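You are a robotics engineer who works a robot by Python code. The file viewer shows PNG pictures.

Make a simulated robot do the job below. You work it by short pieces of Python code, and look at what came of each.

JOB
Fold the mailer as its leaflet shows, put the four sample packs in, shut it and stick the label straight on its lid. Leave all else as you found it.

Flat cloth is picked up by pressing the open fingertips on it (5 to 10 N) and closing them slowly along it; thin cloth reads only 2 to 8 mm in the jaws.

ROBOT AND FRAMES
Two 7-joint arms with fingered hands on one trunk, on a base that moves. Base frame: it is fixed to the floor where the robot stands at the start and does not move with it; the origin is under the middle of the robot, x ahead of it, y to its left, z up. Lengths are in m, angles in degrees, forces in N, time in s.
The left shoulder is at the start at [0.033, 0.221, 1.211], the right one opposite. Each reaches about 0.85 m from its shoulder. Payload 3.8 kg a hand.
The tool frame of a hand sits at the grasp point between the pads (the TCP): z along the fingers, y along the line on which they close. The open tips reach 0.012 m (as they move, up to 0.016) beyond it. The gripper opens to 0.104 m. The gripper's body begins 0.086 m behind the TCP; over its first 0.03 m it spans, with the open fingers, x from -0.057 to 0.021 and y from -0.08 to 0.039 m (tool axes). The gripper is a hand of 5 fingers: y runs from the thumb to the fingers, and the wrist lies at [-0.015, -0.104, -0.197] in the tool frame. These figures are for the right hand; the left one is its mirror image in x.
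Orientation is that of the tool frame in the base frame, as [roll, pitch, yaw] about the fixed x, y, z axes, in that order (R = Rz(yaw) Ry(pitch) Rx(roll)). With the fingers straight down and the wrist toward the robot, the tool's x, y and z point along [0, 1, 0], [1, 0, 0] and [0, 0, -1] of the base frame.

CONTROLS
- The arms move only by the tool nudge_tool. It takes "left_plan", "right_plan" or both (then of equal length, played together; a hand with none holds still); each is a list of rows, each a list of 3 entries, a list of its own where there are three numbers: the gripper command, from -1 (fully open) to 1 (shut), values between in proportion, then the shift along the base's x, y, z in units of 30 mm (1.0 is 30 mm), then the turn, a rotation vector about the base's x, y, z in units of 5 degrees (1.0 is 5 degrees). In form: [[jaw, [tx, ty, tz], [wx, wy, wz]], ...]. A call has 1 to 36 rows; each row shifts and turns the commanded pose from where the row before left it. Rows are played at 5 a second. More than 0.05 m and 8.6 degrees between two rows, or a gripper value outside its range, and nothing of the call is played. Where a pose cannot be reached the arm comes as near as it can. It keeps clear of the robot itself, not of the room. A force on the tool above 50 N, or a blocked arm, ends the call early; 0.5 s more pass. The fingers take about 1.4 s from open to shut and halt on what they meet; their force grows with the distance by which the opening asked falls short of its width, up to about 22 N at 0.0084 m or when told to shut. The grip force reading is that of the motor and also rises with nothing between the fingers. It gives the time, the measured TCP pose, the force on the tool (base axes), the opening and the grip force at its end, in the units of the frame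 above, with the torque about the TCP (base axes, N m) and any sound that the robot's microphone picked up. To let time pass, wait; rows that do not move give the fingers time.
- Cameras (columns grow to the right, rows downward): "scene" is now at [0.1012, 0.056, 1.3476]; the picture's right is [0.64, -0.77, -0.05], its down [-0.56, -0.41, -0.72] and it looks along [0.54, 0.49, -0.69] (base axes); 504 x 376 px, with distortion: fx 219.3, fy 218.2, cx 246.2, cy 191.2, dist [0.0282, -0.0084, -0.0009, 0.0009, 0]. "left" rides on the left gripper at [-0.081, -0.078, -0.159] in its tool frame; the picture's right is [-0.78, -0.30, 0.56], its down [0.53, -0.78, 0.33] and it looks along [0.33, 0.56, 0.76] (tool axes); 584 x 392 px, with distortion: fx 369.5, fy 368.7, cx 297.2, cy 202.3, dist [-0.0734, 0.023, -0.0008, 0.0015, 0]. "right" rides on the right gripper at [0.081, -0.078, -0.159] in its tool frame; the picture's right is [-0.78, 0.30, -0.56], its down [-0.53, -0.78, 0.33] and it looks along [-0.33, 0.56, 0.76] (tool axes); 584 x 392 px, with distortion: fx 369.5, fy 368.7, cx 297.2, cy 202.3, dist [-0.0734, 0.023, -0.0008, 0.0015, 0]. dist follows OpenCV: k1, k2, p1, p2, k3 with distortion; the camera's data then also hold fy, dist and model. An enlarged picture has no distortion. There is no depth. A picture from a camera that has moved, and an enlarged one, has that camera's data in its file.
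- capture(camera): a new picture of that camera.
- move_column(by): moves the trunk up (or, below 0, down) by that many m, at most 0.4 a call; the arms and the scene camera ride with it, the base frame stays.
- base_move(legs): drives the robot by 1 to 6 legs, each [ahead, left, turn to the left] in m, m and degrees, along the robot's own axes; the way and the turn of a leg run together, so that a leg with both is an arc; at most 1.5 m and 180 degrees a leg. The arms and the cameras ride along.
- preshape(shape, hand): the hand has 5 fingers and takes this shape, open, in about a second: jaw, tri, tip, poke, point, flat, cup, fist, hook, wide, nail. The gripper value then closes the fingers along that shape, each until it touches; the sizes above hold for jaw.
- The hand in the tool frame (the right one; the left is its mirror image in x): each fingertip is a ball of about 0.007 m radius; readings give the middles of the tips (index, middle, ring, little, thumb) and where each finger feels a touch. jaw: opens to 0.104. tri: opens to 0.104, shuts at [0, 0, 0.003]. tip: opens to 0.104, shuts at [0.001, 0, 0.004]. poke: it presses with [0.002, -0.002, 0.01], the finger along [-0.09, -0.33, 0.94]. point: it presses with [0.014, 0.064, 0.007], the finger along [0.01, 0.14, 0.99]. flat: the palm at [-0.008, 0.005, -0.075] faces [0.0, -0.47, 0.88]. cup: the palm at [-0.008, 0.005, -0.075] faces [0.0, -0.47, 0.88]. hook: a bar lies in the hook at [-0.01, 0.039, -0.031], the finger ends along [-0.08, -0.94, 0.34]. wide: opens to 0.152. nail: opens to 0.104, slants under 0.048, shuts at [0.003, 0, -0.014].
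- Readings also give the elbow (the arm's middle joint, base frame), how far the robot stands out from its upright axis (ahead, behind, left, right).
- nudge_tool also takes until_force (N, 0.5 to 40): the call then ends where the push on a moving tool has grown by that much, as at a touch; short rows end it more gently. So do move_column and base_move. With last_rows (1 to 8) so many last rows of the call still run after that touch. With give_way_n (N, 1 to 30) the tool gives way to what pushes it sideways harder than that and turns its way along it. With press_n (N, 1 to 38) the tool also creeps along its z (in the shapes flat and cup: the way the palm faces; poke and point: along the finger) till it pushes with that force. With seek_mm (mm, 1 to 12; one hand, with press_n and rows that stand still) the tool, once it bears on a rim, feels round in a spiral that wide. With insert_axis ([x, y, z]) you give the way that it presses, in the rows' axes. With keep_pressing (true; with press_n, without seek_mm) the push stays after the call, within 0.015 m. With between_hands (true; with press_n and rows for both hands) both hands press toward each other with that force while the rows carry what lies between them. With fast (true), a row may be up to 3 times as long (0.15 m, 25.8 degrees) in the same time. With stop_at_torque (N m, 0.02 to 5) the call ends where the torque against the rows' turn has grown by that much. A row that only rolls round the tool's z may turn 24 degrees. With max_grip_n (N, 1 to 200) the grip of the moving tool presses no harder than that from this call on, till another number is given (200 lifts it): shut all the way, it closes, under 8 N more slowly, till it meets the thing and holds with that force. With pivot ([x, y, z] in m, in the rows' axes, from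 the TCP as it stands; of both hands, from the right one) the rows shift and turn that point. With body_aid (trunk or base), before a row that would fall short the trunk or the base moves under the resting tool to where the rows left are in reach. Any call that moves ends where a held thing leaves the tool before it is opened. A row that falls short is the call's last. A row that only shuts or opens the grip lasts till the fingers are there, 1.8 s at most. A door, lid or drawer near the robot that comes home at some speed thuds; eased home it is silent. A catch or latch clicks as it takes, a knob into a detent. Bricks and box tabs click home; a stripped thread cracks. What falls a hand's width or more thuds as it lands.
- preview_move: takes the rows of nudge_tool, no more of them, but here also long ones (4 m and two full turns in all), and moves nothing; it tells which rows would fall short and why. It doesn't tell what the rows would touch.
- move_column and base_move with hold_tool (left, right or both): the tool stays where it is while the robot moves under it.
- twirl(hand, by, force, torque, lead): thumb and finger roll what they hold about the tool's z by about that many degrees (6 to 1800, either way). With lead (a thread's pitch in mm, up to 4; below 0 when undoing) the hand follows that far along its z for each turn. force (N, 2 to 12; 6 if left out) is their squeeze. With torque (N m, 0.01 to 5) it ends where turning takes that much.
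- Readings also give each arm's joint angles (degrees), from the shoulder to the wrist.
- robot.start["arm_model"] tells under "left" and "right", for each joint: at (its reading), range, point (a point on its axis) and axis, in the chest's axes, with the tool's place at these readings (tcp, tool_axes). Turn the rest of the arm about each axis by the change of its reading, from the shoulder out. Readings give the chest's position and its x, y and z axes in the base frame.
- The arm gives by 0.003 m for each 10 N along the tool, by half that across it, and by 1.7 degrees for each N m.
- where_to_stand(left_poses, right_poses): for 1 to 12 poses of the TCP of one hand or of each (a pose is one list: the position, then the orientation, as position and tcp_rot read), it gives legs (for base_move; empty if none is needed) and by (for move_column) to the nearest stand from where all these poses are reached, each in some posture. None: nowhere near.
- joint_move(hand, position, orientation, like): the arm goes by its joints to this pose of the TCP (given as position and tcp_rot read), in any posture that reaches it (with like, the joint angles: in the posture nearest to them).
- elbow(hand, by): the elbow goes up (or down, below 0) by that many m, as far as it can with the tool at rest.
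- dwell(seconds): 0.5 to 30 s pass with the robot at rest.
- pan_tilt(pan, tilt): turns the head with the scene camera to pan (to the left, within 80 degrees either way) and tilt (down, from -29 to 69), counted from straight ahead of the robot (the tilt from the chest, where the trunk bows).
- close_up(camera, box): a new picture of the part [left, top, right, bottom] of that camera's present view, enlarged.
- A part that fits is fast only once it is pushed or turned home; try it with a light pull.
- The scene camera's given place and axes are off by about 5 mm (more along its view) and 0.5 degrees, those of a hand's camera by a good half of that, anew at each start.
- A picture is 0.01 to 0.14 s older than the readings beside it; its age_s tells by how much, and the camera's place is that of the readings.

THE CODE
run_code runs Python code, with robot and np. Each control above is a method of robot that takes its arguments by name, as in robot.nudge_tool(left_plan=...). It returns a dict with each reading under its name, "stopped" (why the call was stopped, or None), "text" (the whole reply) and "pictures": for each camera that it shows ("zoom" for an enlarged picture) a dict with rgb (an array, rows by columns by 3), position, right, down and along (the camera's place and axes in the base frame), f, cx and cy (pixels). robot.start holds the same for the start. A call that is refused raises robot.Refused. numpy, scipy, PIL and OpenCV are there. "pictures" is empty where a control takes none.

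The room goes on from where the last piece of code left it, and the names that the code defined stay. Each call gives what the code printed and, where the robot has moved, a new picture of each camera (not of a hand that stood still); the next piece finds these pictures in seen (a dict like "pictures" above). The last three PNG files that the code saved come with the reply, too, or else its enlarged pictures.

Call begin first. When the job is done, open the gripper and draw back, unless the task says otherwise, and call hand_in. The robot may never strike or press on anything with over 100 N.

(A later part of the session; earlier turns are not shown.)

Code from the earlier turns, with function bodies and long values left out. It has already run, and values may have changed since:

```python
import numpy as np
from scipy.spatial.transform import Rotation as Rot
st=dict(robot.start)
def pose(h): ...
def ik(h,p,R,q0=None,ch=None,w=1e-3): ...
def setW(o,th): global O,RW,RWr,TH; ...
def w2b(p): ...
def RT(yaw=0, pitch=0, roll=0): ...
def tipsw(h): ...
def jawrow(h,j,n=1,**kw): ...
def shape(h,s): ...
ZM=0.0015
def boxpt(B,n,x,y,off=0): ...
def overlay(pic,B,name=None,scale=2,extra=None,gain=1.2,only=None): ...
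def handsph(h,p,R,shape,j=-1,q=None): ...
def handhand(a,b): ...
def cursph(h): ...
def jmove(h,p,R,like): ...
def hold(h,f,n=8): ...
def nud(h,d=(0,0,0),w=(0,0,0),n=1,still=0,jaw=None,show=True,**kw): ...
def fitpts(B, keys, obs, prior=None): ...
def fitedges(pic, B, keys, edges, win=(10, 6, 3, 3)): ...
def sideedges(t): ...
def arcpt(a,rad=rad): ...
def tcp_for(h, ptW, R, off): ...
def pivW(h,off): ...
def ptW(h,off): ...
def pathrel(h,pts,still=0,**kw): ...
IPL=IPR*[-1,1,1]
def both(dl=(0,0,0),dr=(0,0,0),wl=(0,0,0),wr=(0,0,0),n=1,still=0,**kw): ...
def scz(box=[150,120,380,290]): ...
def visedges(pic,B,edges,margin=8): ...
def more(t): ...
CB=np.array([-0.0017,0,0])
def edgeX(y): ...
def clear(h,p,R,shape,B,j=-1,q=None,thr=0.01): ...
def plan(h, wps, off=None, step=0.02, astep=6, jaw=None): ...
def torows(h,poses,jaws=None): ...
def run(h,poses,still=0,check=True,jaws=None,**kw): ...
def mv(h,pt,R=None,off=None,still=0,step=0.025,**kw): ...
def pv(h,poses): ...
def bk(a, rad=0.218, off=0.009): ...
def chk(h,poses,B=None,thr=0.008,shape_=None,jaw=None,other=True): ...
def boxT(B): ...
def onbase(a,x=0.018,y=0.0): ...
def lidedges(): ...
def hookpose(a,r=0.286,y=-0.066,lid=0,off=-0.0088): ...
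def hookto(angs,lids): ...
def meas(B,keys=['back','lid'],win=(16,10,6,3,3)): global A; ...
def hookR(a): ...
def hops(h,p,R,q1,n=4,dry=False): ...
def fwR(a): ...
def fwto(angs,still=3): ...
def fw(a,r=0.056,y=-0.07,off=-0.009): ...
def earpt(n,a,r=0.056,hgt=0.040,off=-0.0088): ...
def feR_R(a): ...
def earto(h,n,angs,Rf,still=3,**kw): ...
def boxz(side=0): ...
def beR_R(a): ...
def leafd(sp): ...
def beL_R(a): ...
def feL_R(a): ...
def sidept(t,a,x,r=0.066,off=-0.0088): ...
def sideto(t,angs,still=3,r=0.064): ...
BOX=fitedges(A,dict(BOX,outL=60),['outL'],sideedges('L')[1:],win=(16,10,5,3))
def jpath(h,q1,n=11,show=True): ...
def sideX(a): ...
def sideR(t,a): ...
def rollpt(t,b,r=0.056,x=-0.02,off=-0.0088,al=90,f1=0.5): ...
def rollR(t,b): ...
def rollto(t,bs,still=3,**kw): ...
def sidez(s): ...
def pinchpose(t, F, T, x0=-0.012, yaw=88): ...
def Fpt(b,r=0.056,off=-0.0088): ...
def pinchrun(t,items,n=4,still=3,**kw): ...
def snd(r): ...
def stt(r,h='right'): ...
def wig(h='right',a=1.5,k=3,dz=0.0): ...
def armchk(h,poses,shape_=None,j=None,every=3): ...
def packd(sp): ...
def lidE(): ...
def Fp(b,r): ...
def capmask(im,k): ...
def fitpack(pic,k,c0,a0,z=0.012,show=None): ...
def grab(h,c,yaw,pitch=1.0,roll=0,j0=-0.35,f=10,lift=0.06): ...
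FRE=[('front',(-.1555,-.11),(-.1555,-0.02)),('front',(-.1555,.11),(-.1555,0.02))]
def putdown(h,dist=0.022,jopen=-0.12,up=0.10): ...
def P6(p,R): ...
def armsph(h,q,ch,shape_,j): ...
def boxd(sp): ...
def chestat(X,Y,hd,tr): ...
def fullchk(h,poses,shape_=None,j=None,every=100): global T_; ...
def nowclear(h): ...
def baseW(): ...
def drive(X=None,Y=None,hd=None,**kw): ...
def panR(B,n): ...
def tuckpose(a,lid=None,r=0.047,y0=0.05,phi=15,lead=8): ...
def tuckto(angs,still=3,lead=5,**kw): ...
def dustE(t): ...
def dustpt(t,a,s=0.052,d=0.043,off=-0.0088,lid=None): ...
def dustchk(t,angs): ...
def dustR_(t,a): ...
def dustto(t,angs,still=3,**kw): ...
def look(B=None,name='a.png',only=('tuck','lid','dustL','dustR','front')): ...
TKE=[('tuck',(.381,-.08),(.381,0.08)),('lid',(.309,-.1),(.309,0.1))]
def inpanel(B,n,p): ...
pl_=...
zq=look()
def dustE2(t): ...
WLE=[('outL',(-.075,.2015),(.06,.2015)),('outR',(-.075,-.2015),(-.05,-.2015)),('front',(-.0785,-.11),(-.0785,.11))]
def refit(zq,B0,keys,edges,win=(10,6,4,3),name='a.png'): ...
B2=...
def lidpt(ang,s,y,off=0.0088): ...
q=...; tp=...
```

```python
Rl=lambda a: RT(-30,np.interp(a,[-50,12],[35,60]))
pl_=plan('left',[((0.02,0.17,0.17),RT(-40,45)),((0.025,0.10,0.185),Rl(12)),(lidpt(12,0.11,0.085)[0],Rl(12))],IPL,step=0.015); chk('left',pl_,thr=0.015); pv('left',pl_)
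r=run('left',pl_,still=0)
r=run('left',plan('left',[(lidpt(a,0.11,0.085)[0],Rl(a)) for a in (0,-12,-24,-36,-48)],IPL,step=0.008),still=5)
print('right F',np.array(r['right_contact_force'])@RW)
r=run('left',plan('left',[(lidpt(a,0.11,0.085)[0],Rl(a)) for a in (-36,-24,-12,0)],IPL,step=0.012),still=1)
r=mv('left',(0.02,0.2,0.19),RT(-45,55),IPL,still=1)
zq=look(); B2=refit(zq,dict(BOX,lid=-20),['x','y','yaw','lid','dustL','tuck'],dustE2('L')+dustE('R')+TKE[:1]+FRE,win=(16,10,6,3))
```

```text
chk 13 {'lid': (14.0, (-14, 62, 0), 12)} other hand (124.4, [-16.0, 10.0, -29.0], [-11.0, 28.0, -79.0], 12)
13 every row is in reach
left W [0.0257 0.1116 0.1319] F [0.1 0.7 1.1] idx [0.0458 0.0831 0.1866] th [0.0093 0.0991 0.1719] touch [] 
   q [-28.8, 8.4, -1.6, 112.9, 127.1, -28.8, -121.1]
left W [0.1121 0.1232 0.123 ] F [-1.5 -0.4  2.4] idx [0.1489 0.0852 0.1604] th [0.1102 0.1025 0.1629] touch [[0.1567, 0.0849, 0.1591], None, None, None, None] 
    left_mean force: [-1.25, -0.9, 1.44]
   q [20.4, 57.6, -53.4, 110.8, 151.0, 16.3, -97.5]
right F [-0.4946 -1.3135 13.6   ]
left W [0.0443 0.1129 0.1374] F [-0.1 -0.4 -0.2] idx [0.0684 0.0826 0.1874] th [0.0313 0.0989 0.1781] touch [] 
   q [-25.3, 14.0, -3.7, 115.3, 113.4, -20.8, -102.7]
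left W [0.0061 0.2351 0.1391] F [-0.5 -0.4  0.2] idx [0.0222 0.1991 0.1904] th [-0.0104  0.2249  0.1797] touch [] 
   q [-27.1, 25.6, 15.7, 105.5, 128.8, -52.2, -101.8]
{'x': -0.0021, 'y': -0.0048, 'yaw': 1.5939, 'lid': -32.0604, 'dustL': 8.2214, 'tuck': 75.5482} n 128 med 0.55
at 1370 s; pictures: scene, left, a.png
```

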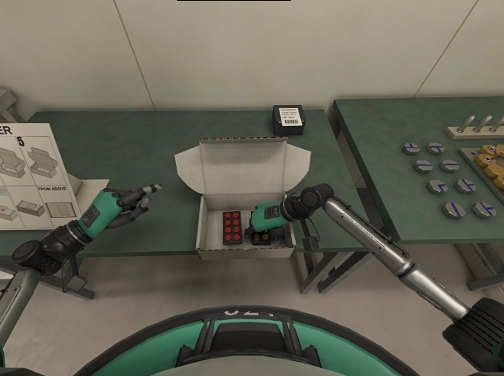

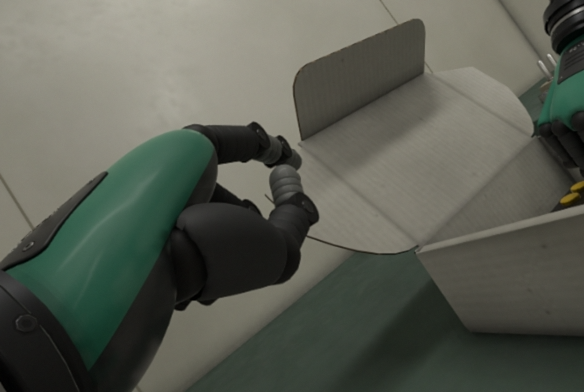

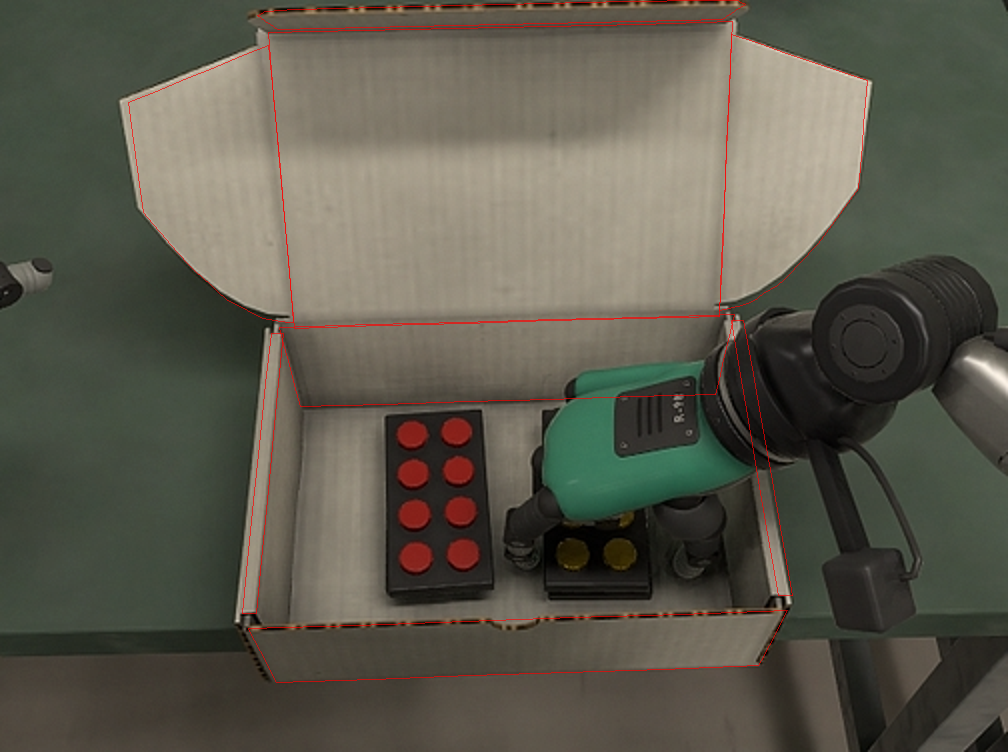

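```python
B2=refit(zq,dict(BOX,x=-0.002,y=-0.003,yaw=1.3,lid=-28,tuck=68),['x','y','yaw','lid','dustL'],dustE2('L')+dustE2('R')+FRE+WLE[:1],win=(8,5,3,3)); BOX.update(B2)
def dpinch(t,a,lead=0,lid=None,s=0.088,d=0.044,tilt=0):
    sg=1 if t=='L' else -1; h='left' if t=='L' else 'right'; Bq=dict(BOX); Bq['dust'+t]=a
    if lid is not None: Bq['lid']=lid
    M=panR(Bq,'dust'+t); tl=np.radians(tilt)
    zt=np.array([-np.sin(tl),-sg*np.cos(tl),0]); yt=np.array([0,0,-1.]); xt=np.cross(yt,zt)
    R=Rot.from_matrix(M@np.stack([xt,yt,zt],1)); R=Rot.from_rotvec(M@np.array([sg,0,0])*np.radians(lead))*R
    p=boxpt(Bq,'dust'+t,0.156+s,sg*(0.112+d),0.0)+CB
    return tcp_for(h,p,R,[0,0,0.003]),R,Bq
def dchk(t,items,**kw):
    h='left' if t=='L' else 'right'; q=st[h+'_joint angles']; o=cursph('right' if t=='L' else 'left')
    for a,lead,lid in items:
        p,R,Bq=dpinch(t,a,lead,lid,**kw); q,e,ea=ik(h,w2b(p),R,q0=q); sp=handsph(h,p,R,'jaw',0.95,q)
        c_=clear(h,p,R,'jaw',Bq,0.95,q,0.025); c_.pop('dust'+t,None)
        print(a,p.round(3),np.round(q),round(e,1),'leaf',leafd(armsph(h,q,None,'jaw',0.95)),c_,'hh',handhand(sp,o)[0])
ITEMS=[(6,10,None),(20,20,-27),(40,20,-24),(60,10,-24),(80,0,-24),(100,-12,-26),(120,-25,-28)]
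dchk('L',ITEMS)
```

```text
{'x': -0.0021, 'y': -0.0017, 'yaw': 1.5826, 'lid': -29.7703, 'dustL': 0.4832} n 135 med 0.91
6 [0.113 0.16  0.158] [ -1.   1.  16. 105.  58. -64.  48.] 0.0 leaf 0.168 {} hh 200.3
20 [0.099 0.157 0.165] [-13. -18.  12. 122.  23. -51.  55.] 0.0 leaf 0.22 {} hh 192.4
40 [0.082 0.149 0.173] [-24. -23.  -4. 127. -21. -35.  85.] 0.0 leaf 0.253 {} hh 178.3
60 [0.073 0.137 0.177] [-26. -23. -13. 125. -54. -37. 112.] 0.0 leaf 0.281 {} hh 152.5
80 [0.068 0.122 0.18 ] [-25. -23. -21. 120. -78. -48. 131.] 0.0 leaf 0.305 {} hh 125.5
100 [0.072 0.106 0.18 ] [-18. -23. -25. 112. -87. -61. 137.] 0.0 leaf 0.324 {} hh 91.1
120 [0.08  0.092 0.178] [-10. -23. -28. 103. -90. -74. 140.] 0.0 leaf 0.342 {} hh 62.4
at 1370 s; pictures: a.png
```

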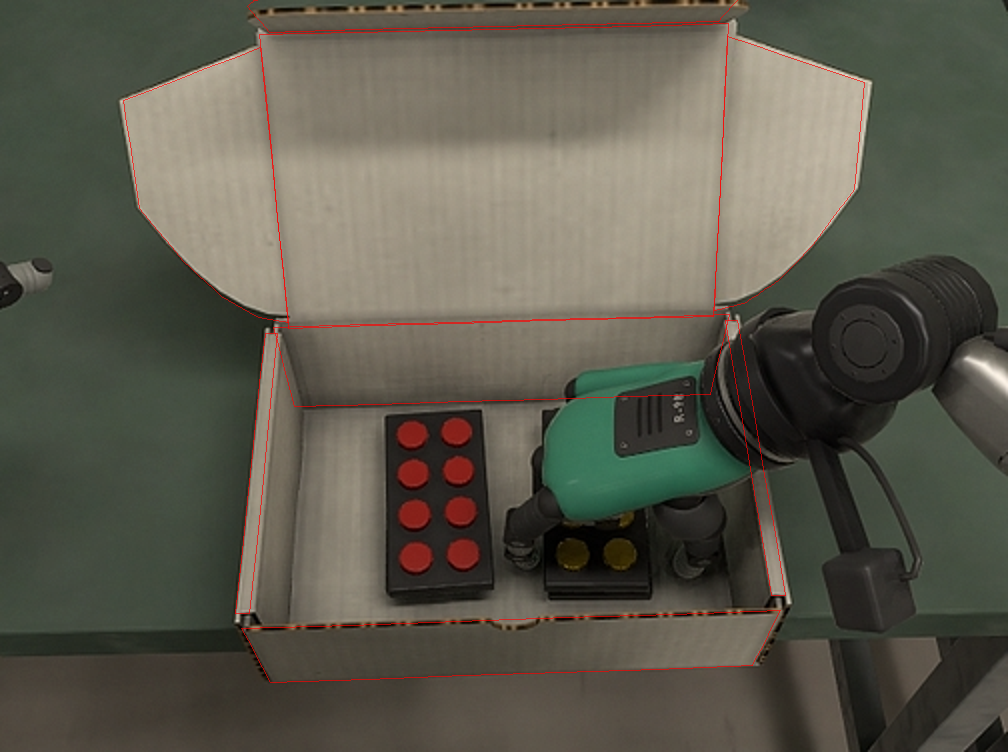

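```python
BOX.update(y=-0.0032,lid=-28.5,dustL=4)
r=shape('left','jaw'); r=jawrow('left',0.1)
p,R,Bq=dpinch('L',4,6); zt=R.apply([0,0,1])@RW; pre=p-0.06*zt; print(pre)
for q0 in ([10,35,-15,105,70,-45,40],[0,20,0,105,60,-55,40]):
    q,e,ea=ik('left',w2b(pre),R,q0=q0); print(np.round(q),e); m=jpath('left',q,show=False)
```

```text
[0.1024 0.2179 0.1632]
[ -5.  32.   5.  97.  92. -50.  43.] 0.0007139739392390068
min leaf/box/z/other [0.113 0.021 0.103 0.215]
[ -2.  19.  15.  97.  81. -62.  42.] 0.0004827634316396916
min leaf/box/z/other [0.113 0.023 0.104 0.219]
at 1373 s; pictures: scene, left
```

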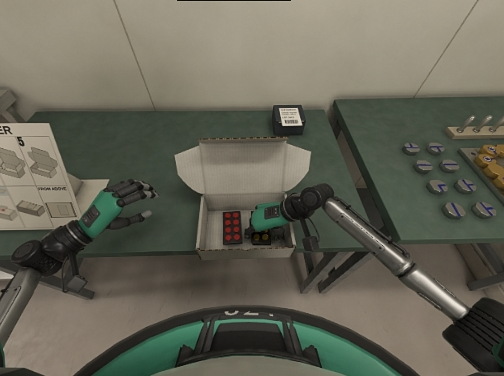

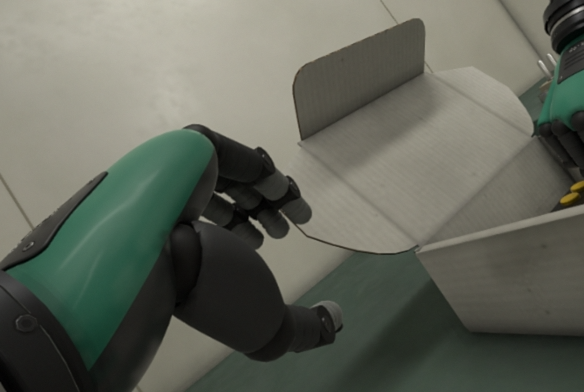

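```python
pre2=pre+[-0.04,0.02,0.0]
q,e,ea=ik('left',w2b(pre2),R,q0=[-5,32,5,97,92,-50,43]); m=jpath('left',q,show=False)
if m[0]>0.05 and m[1]>0.025:
    r=jmove('left',pre2,R,q); r=mv('left',pre,R,still=1,step=0.015); r=hold('right',20)
    pl=robot.capture(camera='left')['pictures']['left']; overlay(pl,BOX,'a.png',only=['tuck','lid','dustL','dustR'],gain=1.5)
    wps=[(p,R)]+[dpinch('L',*it)[:2] for it in ITEMS[1:]]
    pv('left',plan('left',wps,astep=7))
```

```text
min leaf/box/z/other [0.127 0.05  0.104 0.227]
left W [0.0621 0.2378 0.1637] q [-13.8, 31.8, 11.9, 102.1, 95.6, -52.1, 39.9] None
left W [0.1031 0.2182 0.1625] F [-0.4 -0.2  0.5] idx [0.1325 0.221  0.1526] th [0.0778 0.2096 0.1775] touch [] 
   q [-4.7, 31.3, 5.5, 96.7, 92.0, -50.7, 42.4]
hold None [-0.0267 -0.0515  0.0143] F [-2.093  -1.7774 19.5   ] [[0.0032, 0.045, 0.0114], None, None, None, [0.0043, -0.049, 0.0105]] [[0.0008, 0.0404, 0.0034], [-0.0093, -0.0039, -0.0491], [-0.0248, -0.0072, -0.0563], [-0.0357, -0.0083, -0.0633], [-0.0006, -0.044, 0.0025]]
20 every row is in reach
at 1379 s; pictures: scene, left, a.png
```

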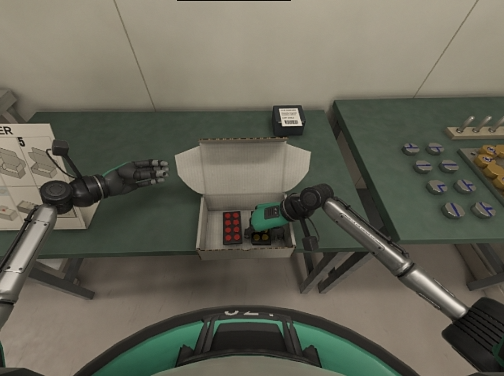

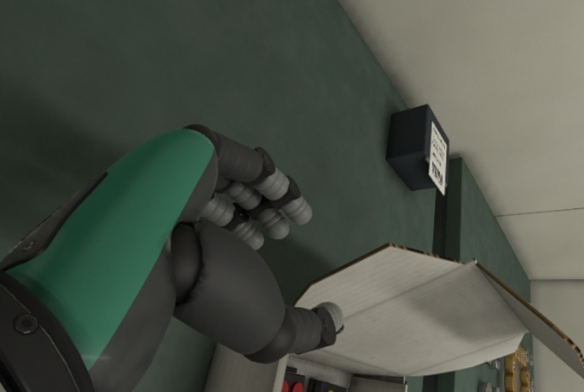

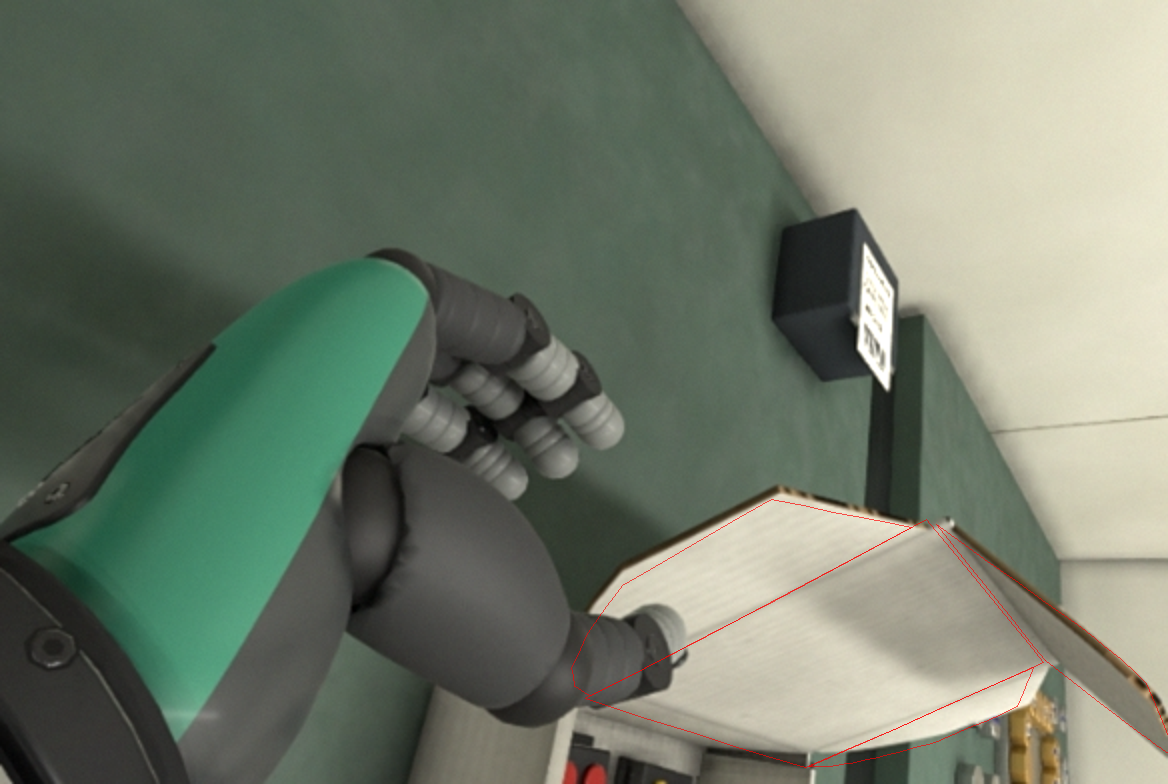

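```python
BOX.update(lid=-29.3,dustL=2)
p,R,Bq=dpinch('L',2,4); r=mv('left',p,R,still=1,step=0.012)
r=nud('left',jaw=1.0,n=1,still=3,show=False,max_grip_n=22); stt(r,'left'); print(r.get('left_touch'))
def dto(t,items,still=3,n=3,**kw):
    h='left' if t=='L' else 'right'; o='right' if t=='L' else 'left'
    r=run(h,plan(h,[dpinch(t,*it,**kw)[:2]+(n,) for it in items]),still=still); stt(r,h); print('   T',np.array(r[h+'_torque'])@RW,'other F',np.array(r[o+'_contact_force'])@RW,ptW(o,[0,0,0])); return r
r=dto('L',[(8,14,-28),(20,20,-27)]); r=dto('L',[(32,20,-25),(45,18,-24)])
zq=look(dict(BOX,dustL=45,lid=-24))
```

```text
left W [0.1155 0.1579 0.1568] F [0.6 0.5 0.5] idx [0.1449 0.1586 0.1464] th [0.09   0.1513 0.1725] touch [] 
   q [0.8, 27.5, -2.0, 94.4, 88.7, -49.5, 44.5]
  open 0.0 grip 22.2 F [0.6 0.1 0.1] W [0.1154 0.1586 0.1549] []
[[-0.0063, -0.0021, 0.0037], [0.0113, -0.0008, 0.0038], [0.0265, -0.0001, 0.0006], [0.0416, 0.0006, -0.0093], [-0.0013, -0.0051, 0.0031]]
left W [0.0992 0.1548 0.1664] F [-1.5 -1.6 -6.9] idx [0.1065 0.1538 0.1695] th [0.0953 0.1463 0.1697] touch [[0.1035, 0.1508, 0.1716], [0.0939, 0.1517, 0.1572], [0.0866, 0.1549, 0.1426], [0.0759, 0.1634, 0.1327], [0.0982, 0.1482, 0.1682]] 
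    left_mean force: [-0.93, -1.93, -6.28]
   q [-15.3, 10.2, -1.2, 122.3, 17.4, -42.2, 88.6]
  open 0.0 grip 22.5 F [-1.5 -1.6 -6.9] W [0.0992 0.1548 0.1664] []
   T [ 0.0922 -0.1109 -0.15  ] other F [-1.6734 -1.0675 19.6   ] [-0.0263 -0.0513  0.0145]
left W [0.0798 0.1453 0.1743] F [ 0.1 -1.8 -6. ] idx [0.0862 0.1457 0.1774] th [0.0779 0.1361 0.175 ] touch [[0.0844, 0.142, 0.1794], [0.0773, 0.1416, 0.164], [0.0675, 0.1444, 0.1505], [0.0547, 0.1498, 0.1406], [0.0819, 0.1396, 0.1748]] 
    left_mean force: [0.22, -0.56, -5.66]
   q [-21.4, -3.5, -13.5, 126.8, -37.5, -44.7, 116.2]
  open 0.0 grip 22.1 F [ 0.1 -1.8 -6. ] W [0.0798 0.1453 0.1743] []
   T [ 0.1161 -0.0658 -0.12  ] other F [-2.5723 -1.635  20.5   ] [-0.0268 -0.0511  0.0147]
at 1388 s; pictures: scene, left, a.png
```

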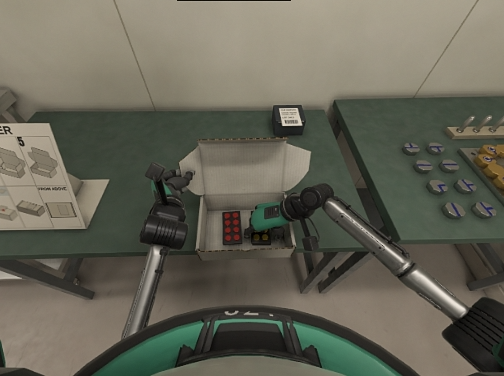

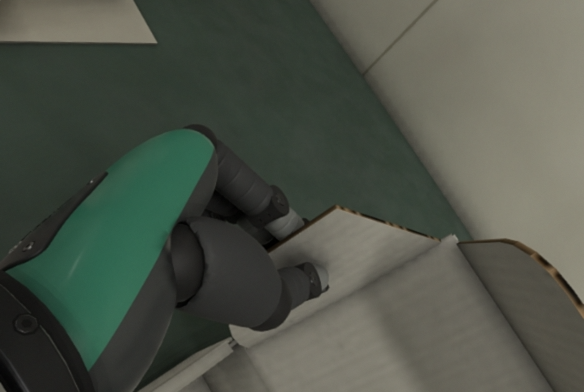

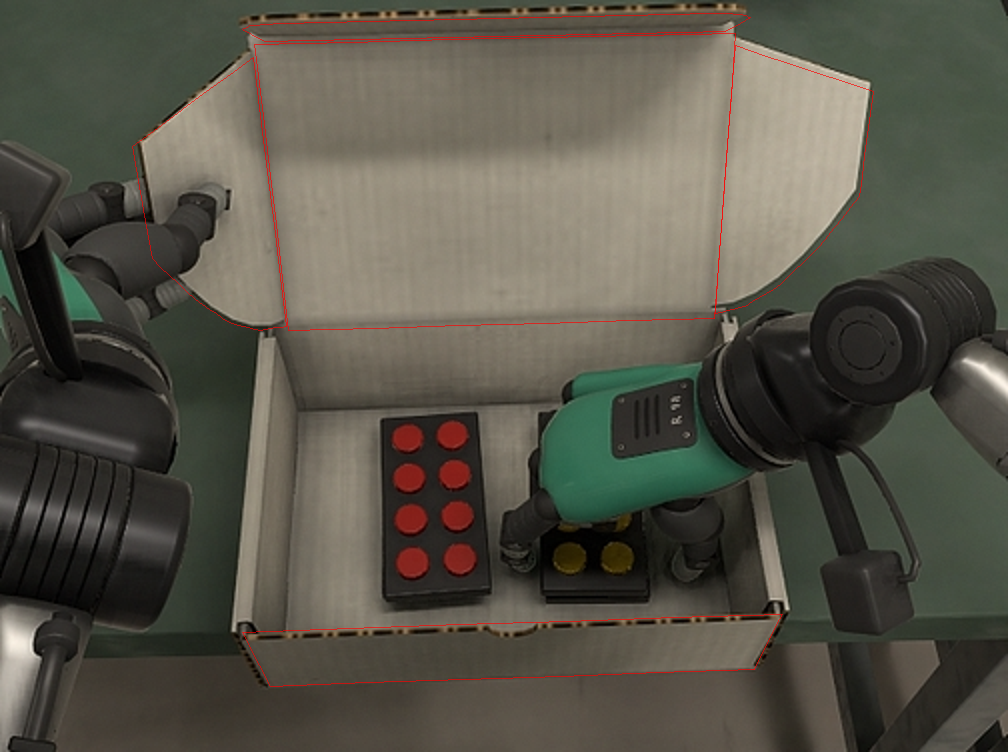

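```python
r=dto('L',[(58,12,-24),(72,5,-24)],s=0.0855); r=dto('L',[(86,-3,-25),(100,-10,-26)],s=0.085)
zq=look(dict(BOX,dustL=100,lid=-26)); print(handhand(cursph('left'),cursph('right'))[0])
```

```text
left W [0.0701 0.1281 0.1766] F [ 1.   2.2 -4. ] idx [0.0763 0.1297 0.1798] th [0.0706 0.1172 0.177 ] touch [[0.0764, 0.1264, 0.1806], [0.0672, 0.1259, 0.165], [0.0593, 0.1272, 0.1506], None, [0.072, 0.1227, 0.1761]] 
    left_mean force: [0.58, 2.93, -4.57]
   q [-8.7, 11.4, -34.5, 121.4, -56.9, -74.9, 144.0]
  open 0.0 grip 22.0 F [ 1.   2.2 -4. ] W [0.0701 0.1281 0.1766] []
   T [ 0.0816 -0.0764  0.01  ] other F [-1.1268 -1.3343 20.1   ] [-0.0264 -0.051   0.0143]
left W [0.0692 0.1048 0.1778] F [ 2.   3.8 -4.7] idx [0.0751 0.1073 0.1809] th [0.072  0.0943 0.177 ] touch [[0.0767, 0.103, 0.181], [0.0677, 0.1028, 0.1666], [0.0581, 0.1022, 0.1532], None, [0.0715, 0.1004, 0.1778]] 
    left_mean force: [0.5, 4.62, -4.61]
   q [2.1, 5.1, -43.8, 110.1, -64.9, -94.1, 146.3]
  open 0.0 grip 21.7 F [ 2.   3.8 -4.7] W [0.0692 0.1048 0.1778] []
   T [ 0.1132 -0.0754  0.04  ] other F [ 0.6556 -1.6553 19.5   ] [-0.0242 -0.0502  0.0143]
80.3
at 1392 s; pictures: scene, left, a.png
```

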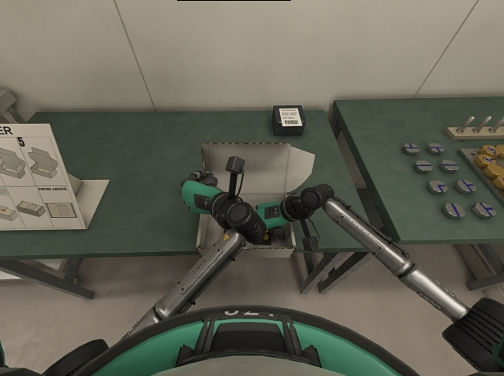

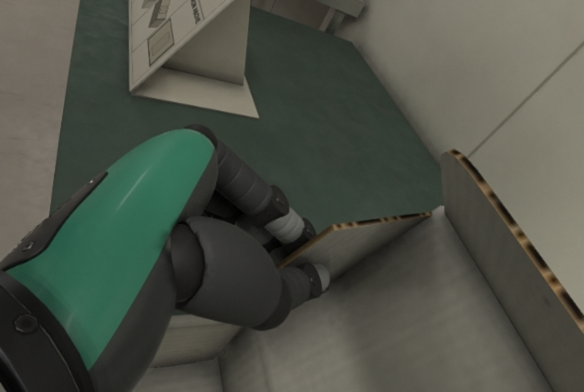

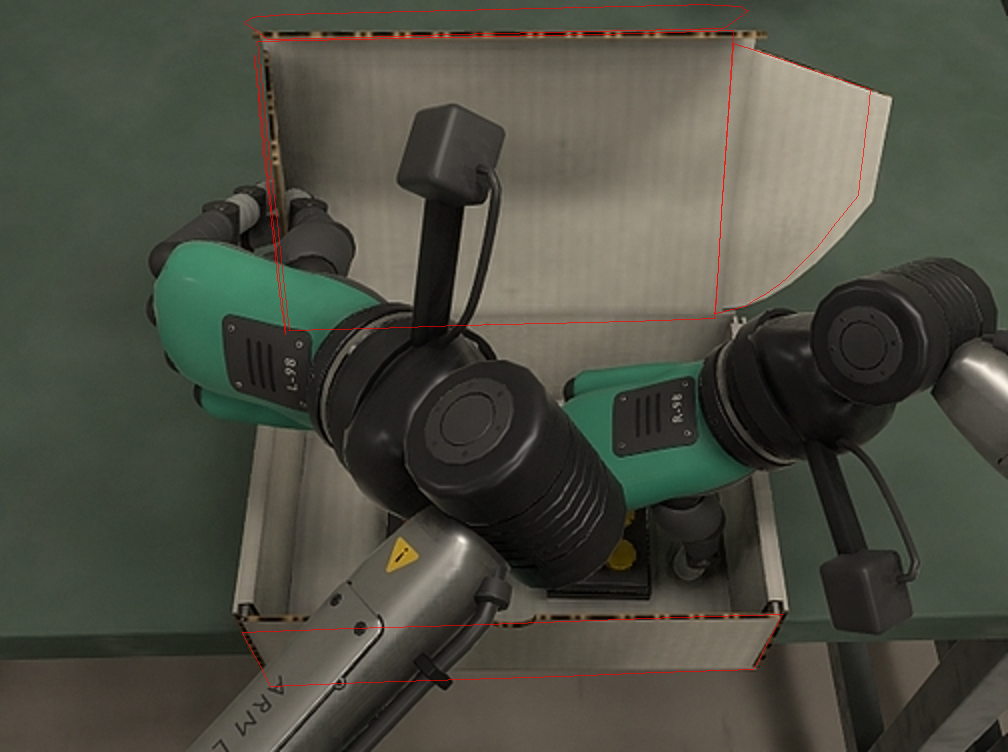

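```python
r=nud('left',(-0.0015,0,-0.004),n=2,still=3,show=False); stt(r,'left')
FRE2=[('front',(-.1555,-.115),(-.1555,-0.03)),('front',(-.1555,.118),(-.1555,0.08))]
zq=look(); B2=refit(zq,dict(BOX,yaw=0.3,y=-0.004,lid=-22,dustL=95),['x','y','yaw','lid'],dustE2('R')+FRE2+TKE[:1]+[('outL',(-.075,.2015),(0.0,.2015)),('outR',(-.075,-.2015),(-0.04,-.2015))],win=(12,8,4,3))
pl=robot.capture(camera='left')['pictures']['left']; B3=fitedges(pl,B2,['dustL'],dustE('L')[1:],win=(14,8,4)); overlay(pl,B3,'b.png',only=['tuck','lid','dustL','strL','back'],gain=1.5)
print(inpanel(B3,'dustL',tipsw('left')[4])-[0.156,0.112,ZM],inpanel(B3,'dustL',tipsw('left')[0])-[0.156,0.112,ZM])
```

```text
open 0.0 grip 22.1 F [1.8 3.6 1.6] W [0.0683 0.1058 0.1761] []
{'x': -0.0008, 'y': -0.0037, 'yaw': -0.0829, 'lid': -20.4125} n 111 med 0.72
{'dustL': 92.8502} n 7 med 1.65
[0.086  0.0412 0.0123] [ 0.0907  0.0391 -0.0006]
at 1393 s; pictures: scene, a.png, b.png
```

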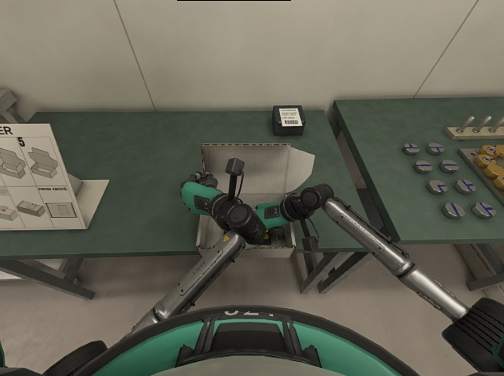

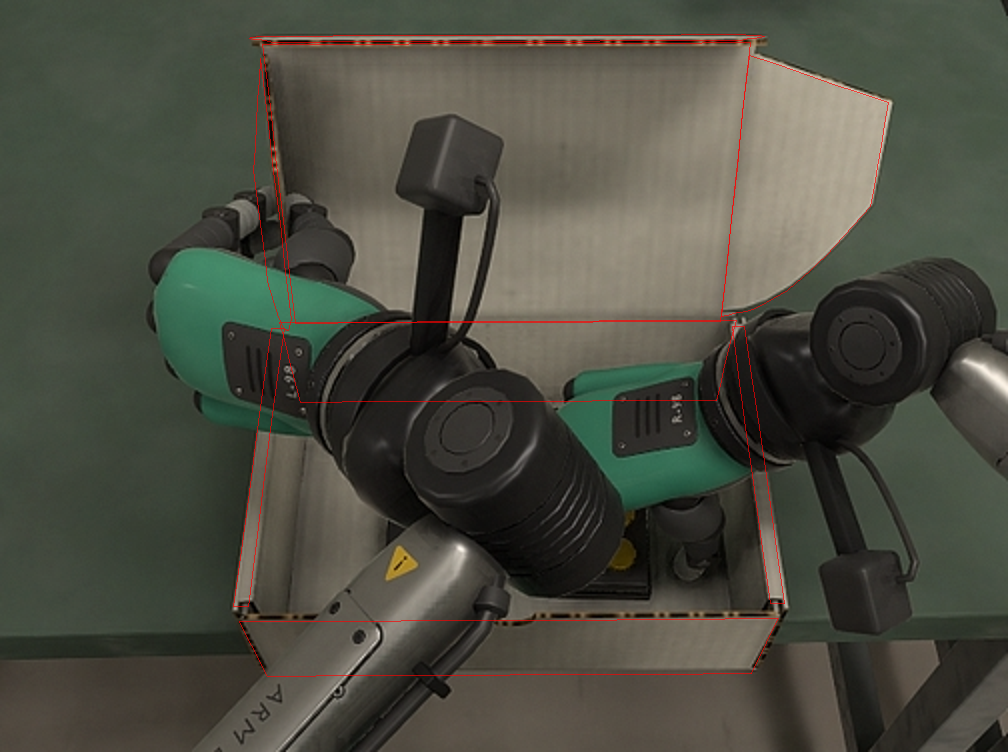

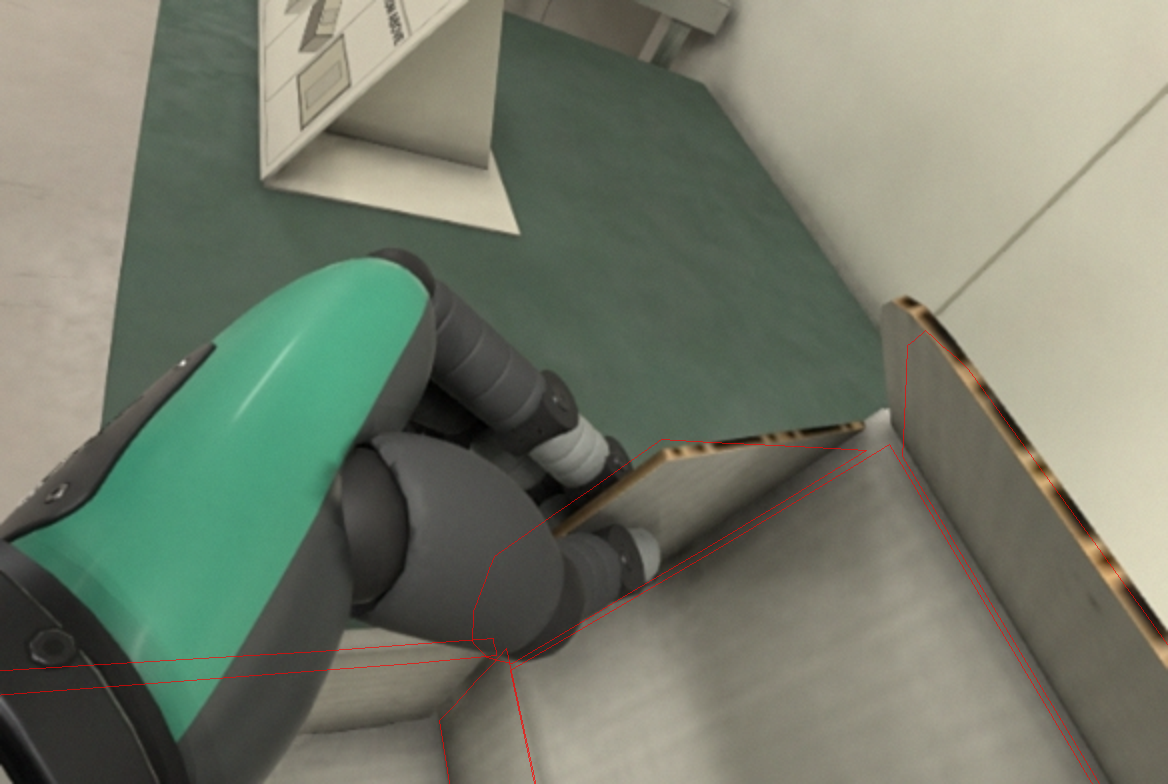

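```python
BOX.update(B2); BOX['dustL']=101
def dpush(t,a,hand,j,lid=None,s=0.086,d=0.044):
    # fingers only on the outer face; hand: angle of the hand about the crease
    h='left' if t=='L' else 'right'; _,R,Bq=dpinch(t,a,hand-a,lid); pt=dustpt(t,a,s=s,d=d,off=-0.0082,lid=lid)[0]
    return tcp_for(h,pt,R,[0,(0.0666-0.0515*j)/2,0.0035]),R,Bq
def dpushto(t,items,n=3,still=3,**kw):
    h='left' if t=='L' else 'right'; o='right' if t=='L' else 'left'
    r=run(h,plan(h,[dpush(t,*it,**kw)[:2]+(n,) for it in items]),still=still,jaws=[it[2] for it in items for _ in range(n)]); stt(r,h); print('   other F',np.array(r[o+'_contact_force'])@RW,ptW(o,[0,0,0])); return r
q=st['left_joint angles']
for it in [(100,90,0.7),(110,95,0.5),(126,102,0.5)]:
    p,R,Bq=dpush('L',*it); q,e,ea=ik('left',w2b(p),R,q0=q); print(p,np.round(q),e,clear('left',p,R,'jaw',Bq,it[2],q,0.015),handhand(handsph('left',p,R,'jaw',0.5,q),cursph('right'))[0])
r=dpushto('L',[(98,90,0.7),(108,95,0.5)])
r=dpushto('L',[(117,99,0.5),(126,102,0.5)],still=6)
pl=robot.capture(camera='left')['pictures']['left']; overlay(pl,dict(BOX,dustL=126),'b.png',only=['tuck','lid','dustL','strL','back'],gain=1.5)
zq=look(dict(BOX,dustL=126))
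```

```text
[0.0637 0.0948 0.1783] [  1.   7. -47. 110. -68. -92. 153.] 0.00013706912393201021 {'dustL': (-0.9, (11, 15, 4))} 67.7
[0.0657 0.0816 0.1775] [  3.   2. -48. 103. -73. -96. 153.] 0.0002749227064205997 {'dustL': (-0.6, (11, 20, 4))} 39.3
[0.0712 0.0694 0.1753] [   7.   -4.  -48.   93.  -77. -102.  155.] 0.0004100585611827464 {'dustL': (-0.3, (11, 20, 4))} 10.4
left W [0.0645 0.081  0.175 ] F [-0.   1.   0.5] idx [0.0691 0.1015 0.1798] th [0.0693 0.0601 0.1732] touch [[0.0711, 0.0963, 0.1786], [0.0647, 0.0951, 0.1633], None, None, None] 
    left_mean force: [-0.69, 1.87, 0.42]
   q [3.0, 1.8, -47.3, 103.2, -72.4, -95.3, 153.2]
  open 0.026 grip 0.0 F [-0.   1.   0.5] W [0.0645 0.081  0.175 ] []
   other F [ 1.0675 -1.6734 19.9   ] [-0.0245 -0.0504  0.014 ]
left W [0.0716 0.0705 0.1754] F [-0.8  2.   0.3] idx [0.0738 0.0912 0.1812] th [0.0788 0.0504 0.1727] touch [[0.0758, 0.0864, 0.1796], [0.0703, 0.0859, 0.1641], None, None, None] 
    left_mean force: [-0.77, 1.83, -0.09]
   q [10.7, -1.4, -51.3, 93.6, -72.2, -105.2, 156.2]
  open 0.0261 grip 0.1 F [-0.8  2.   0.3] W [0.0716 0.0705 0.1754] []
   other F [ 1.6142 -1.9402 19.2   ] [-0.0245 -0.0504  0.014 ]
at 1398 s; pictures: scene, left, b.png, a.png
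```

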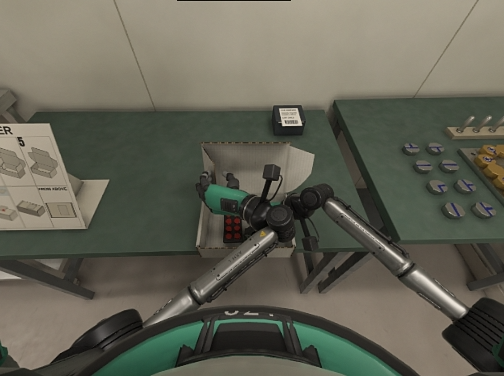

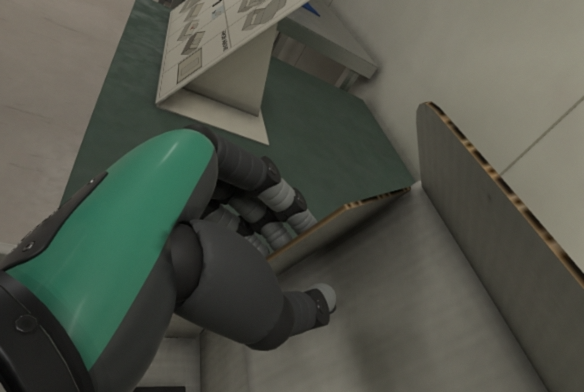

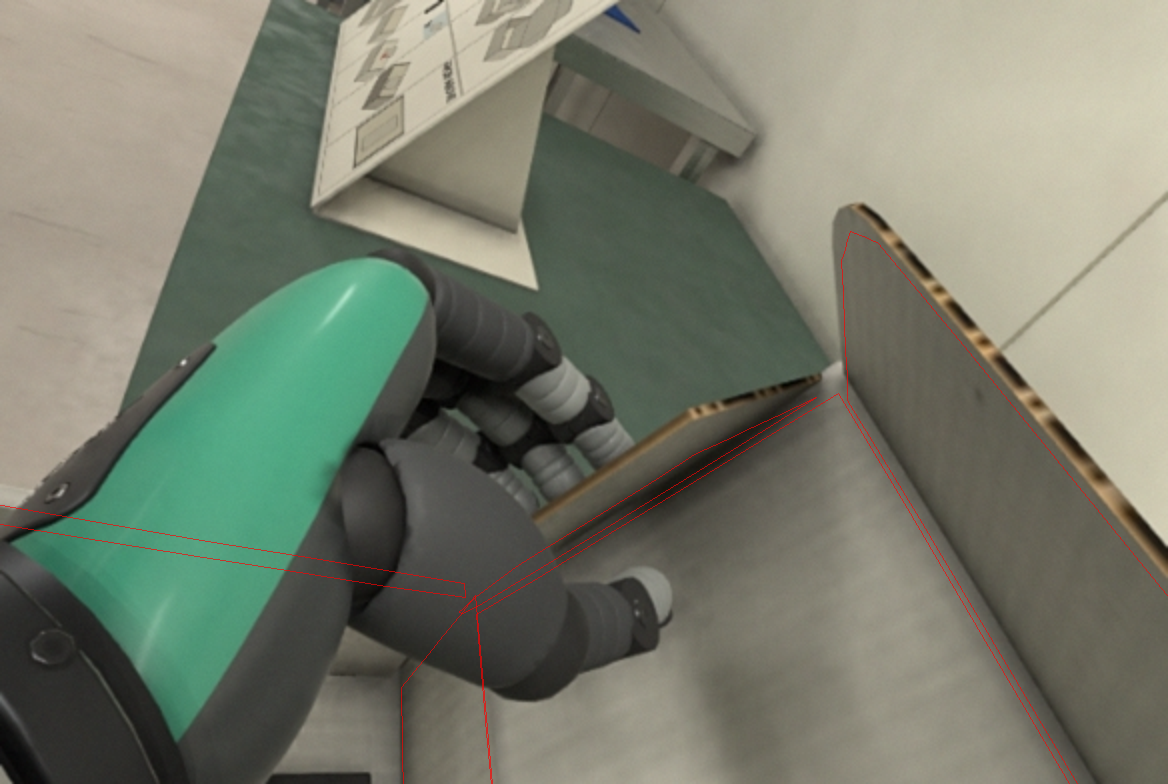

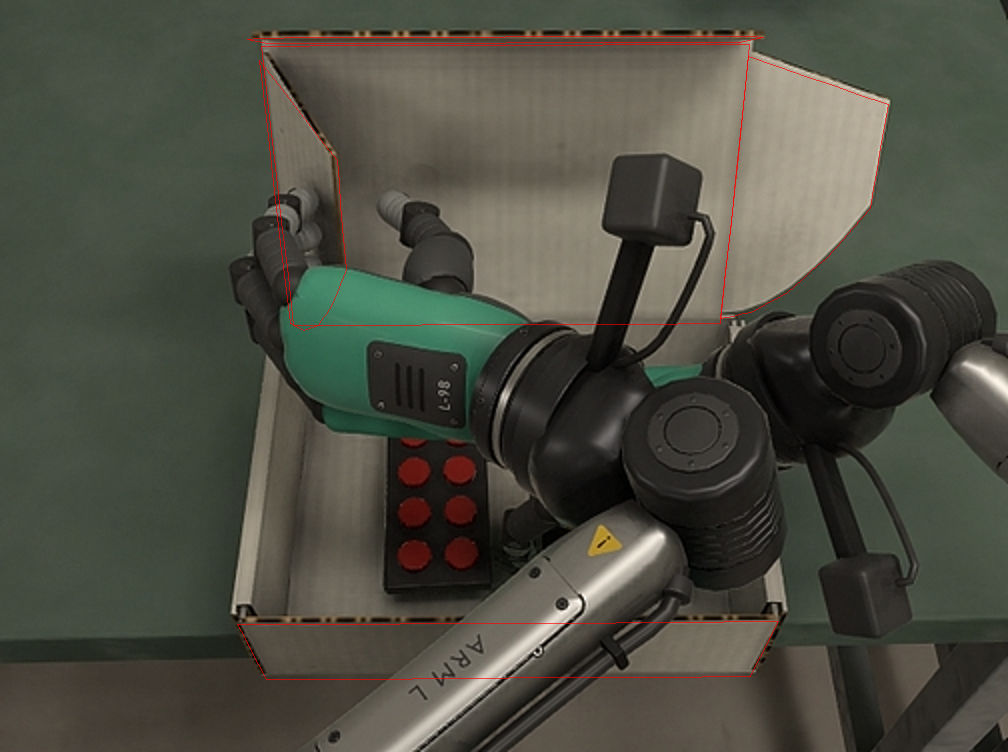

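```python
r=dpushto('L',[(110,92,0.5),(92,78,0.3),(80,70,0.1)],still=1)
p,R=pose('left'); d=R.apply([0,0,-0.06])@RW
pl_=plan('left',[(ptW('left',[0,0,0])+d,None)]); chk('left',pl_,B=dict(BOX,dustL=95),thr=0.01); r=run('left',pl_,still=3)
zq=look(); B2=refit(zq,dict(BOX,lid=-27,dustL=95),['x','y','yaw','lid'],dustE2('R')+FRE2+TKE[:1]+[('outR',(-.075,-.2015),(-0.04,-.2015))],win=(12,8,4,3))
pl=robot.capture(camera='left')['pictures']['left']; overlay(pl,B2,'b.png',only=['tuck','lid','dustL','strL','back'],gain=1.5)
```

```text
left W [0.0595 0.0964 0.1811] F [-0.1  0.3 -0.7] idx [0.0751 0.1228 0.1814] th [0.052  0.0666 0.1828] touch [] 
   q [-0.9, 25.9, -46.9, 123.8, -50.4, -78.2, 155.7]
  open 0.0464 grip 0.0 F [-0.1  0.3 -0.7] W [0.0595 0.0964 0.1811] []
   other F [ 1.4614 -2.1034 19.    ] [-0.0246 -0.0504  0.014 ]
chk 3 {} other hand (120.5, [-0.0, -31.0, 3.0], [-28.0, 25.0, -80.0], 0)
left W [0.005  0.1175 0.2019] F [ 0.  -0.2  0.3] idx [0.0205 0.1439 0.202 ] th [-0.0026  0.0877  0.2039] touch [] 
    left_mean force: [-0.15, -0.09, 0.14]
   q [-9.0, 33.0, -47.2, 135.5, -53.3, -81.7, 156.6]
{'x': 0.0014, 'y': -0.0047, 'yaw': 0.1358, 'lid': -21.3536} n 96 med 0.37
at 1402 s; pictures: scene, left, a.png, b.png
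```

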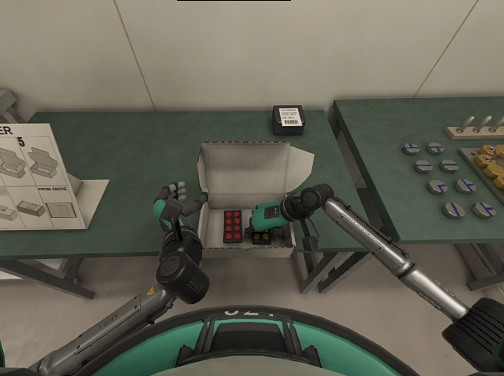

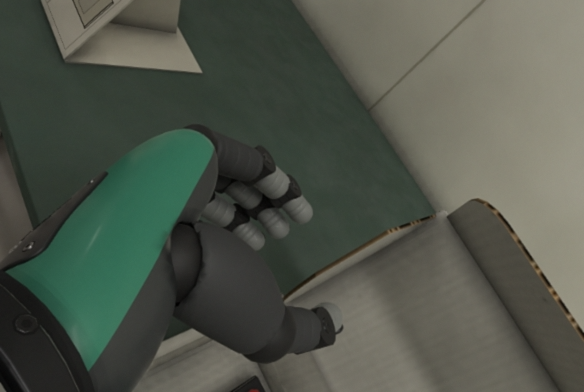

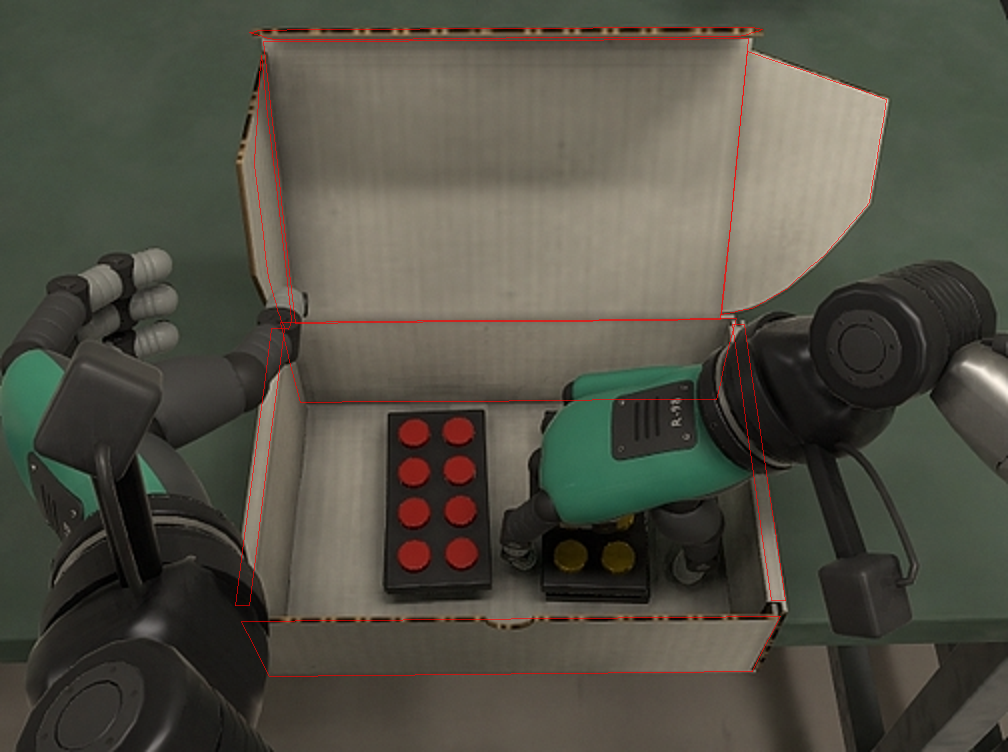

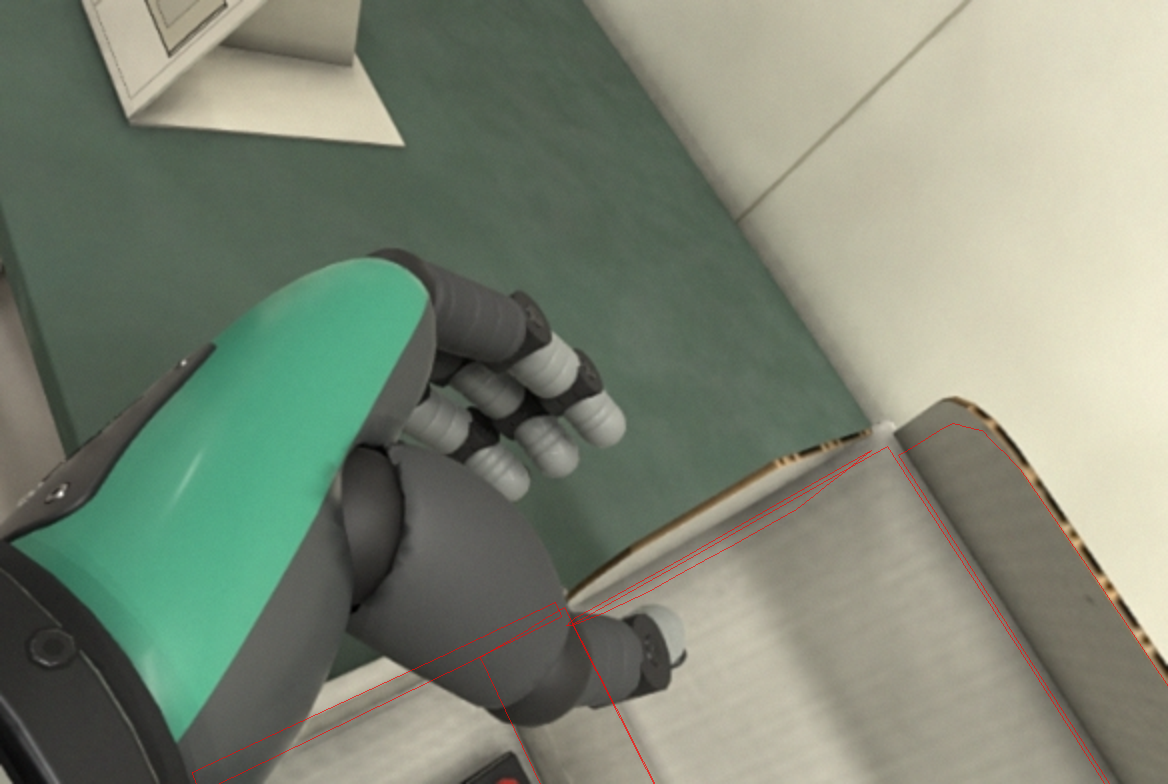

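```python
BOX.update(B2); BOX['dustL']=89; BOX['x']=0.0
q=st['left_joint angles']
its=[(80,70,0.1),(95,78,0.2),(110,85,0.3),(122,90,0.3),(134,92,0.3)]
for it in its:
    p,R,Bq=dpush('L',*it,d=0.047); q,e,ea=ik('left',w2b(p),R,q0=q); print(p,np.round(q),round(e,2),clear('left',p,R,'jaw',Bq,it[2],q,0.015),handhand(handsph('left',p,R,'jaw',it[2],q),cursph('right'))[0])
```

```text
[0.0566 0.0975 0.1822] [ -1.  26. -46. 125. -49. -79. 155.] 0.0 {'dustL': (-1.3, (11, 30, 4))} 116.9
[0.058  0.0862 0.1817] [  2.  18. -49. 119. -56. -87. 153.] 0.0 {'dustL': (-0.9, (11, 28, 4))} 106.7
[0.0615 0.0753 0.1803] [  5.  11. -51. 112. -62. -93. 153.] 0.0 {'dustL': (-0.6, (11, 25, 4))} 71.1
[0.0658 0.0652 0.1785] [  7.   6. -52. 105. -66. -98. 154.] 0.0 {'dustL': (-0.3, (11, 25, 4))} 44.4
[0.0708 0.0561 0.1764] [  9.   3. -52. 101. -67. -99. 155.] 0.0 {'dustL': (-0.1, (11, 25, 4))} 29.8
at 1402 s; pictures: none, as the robot has not moved
```

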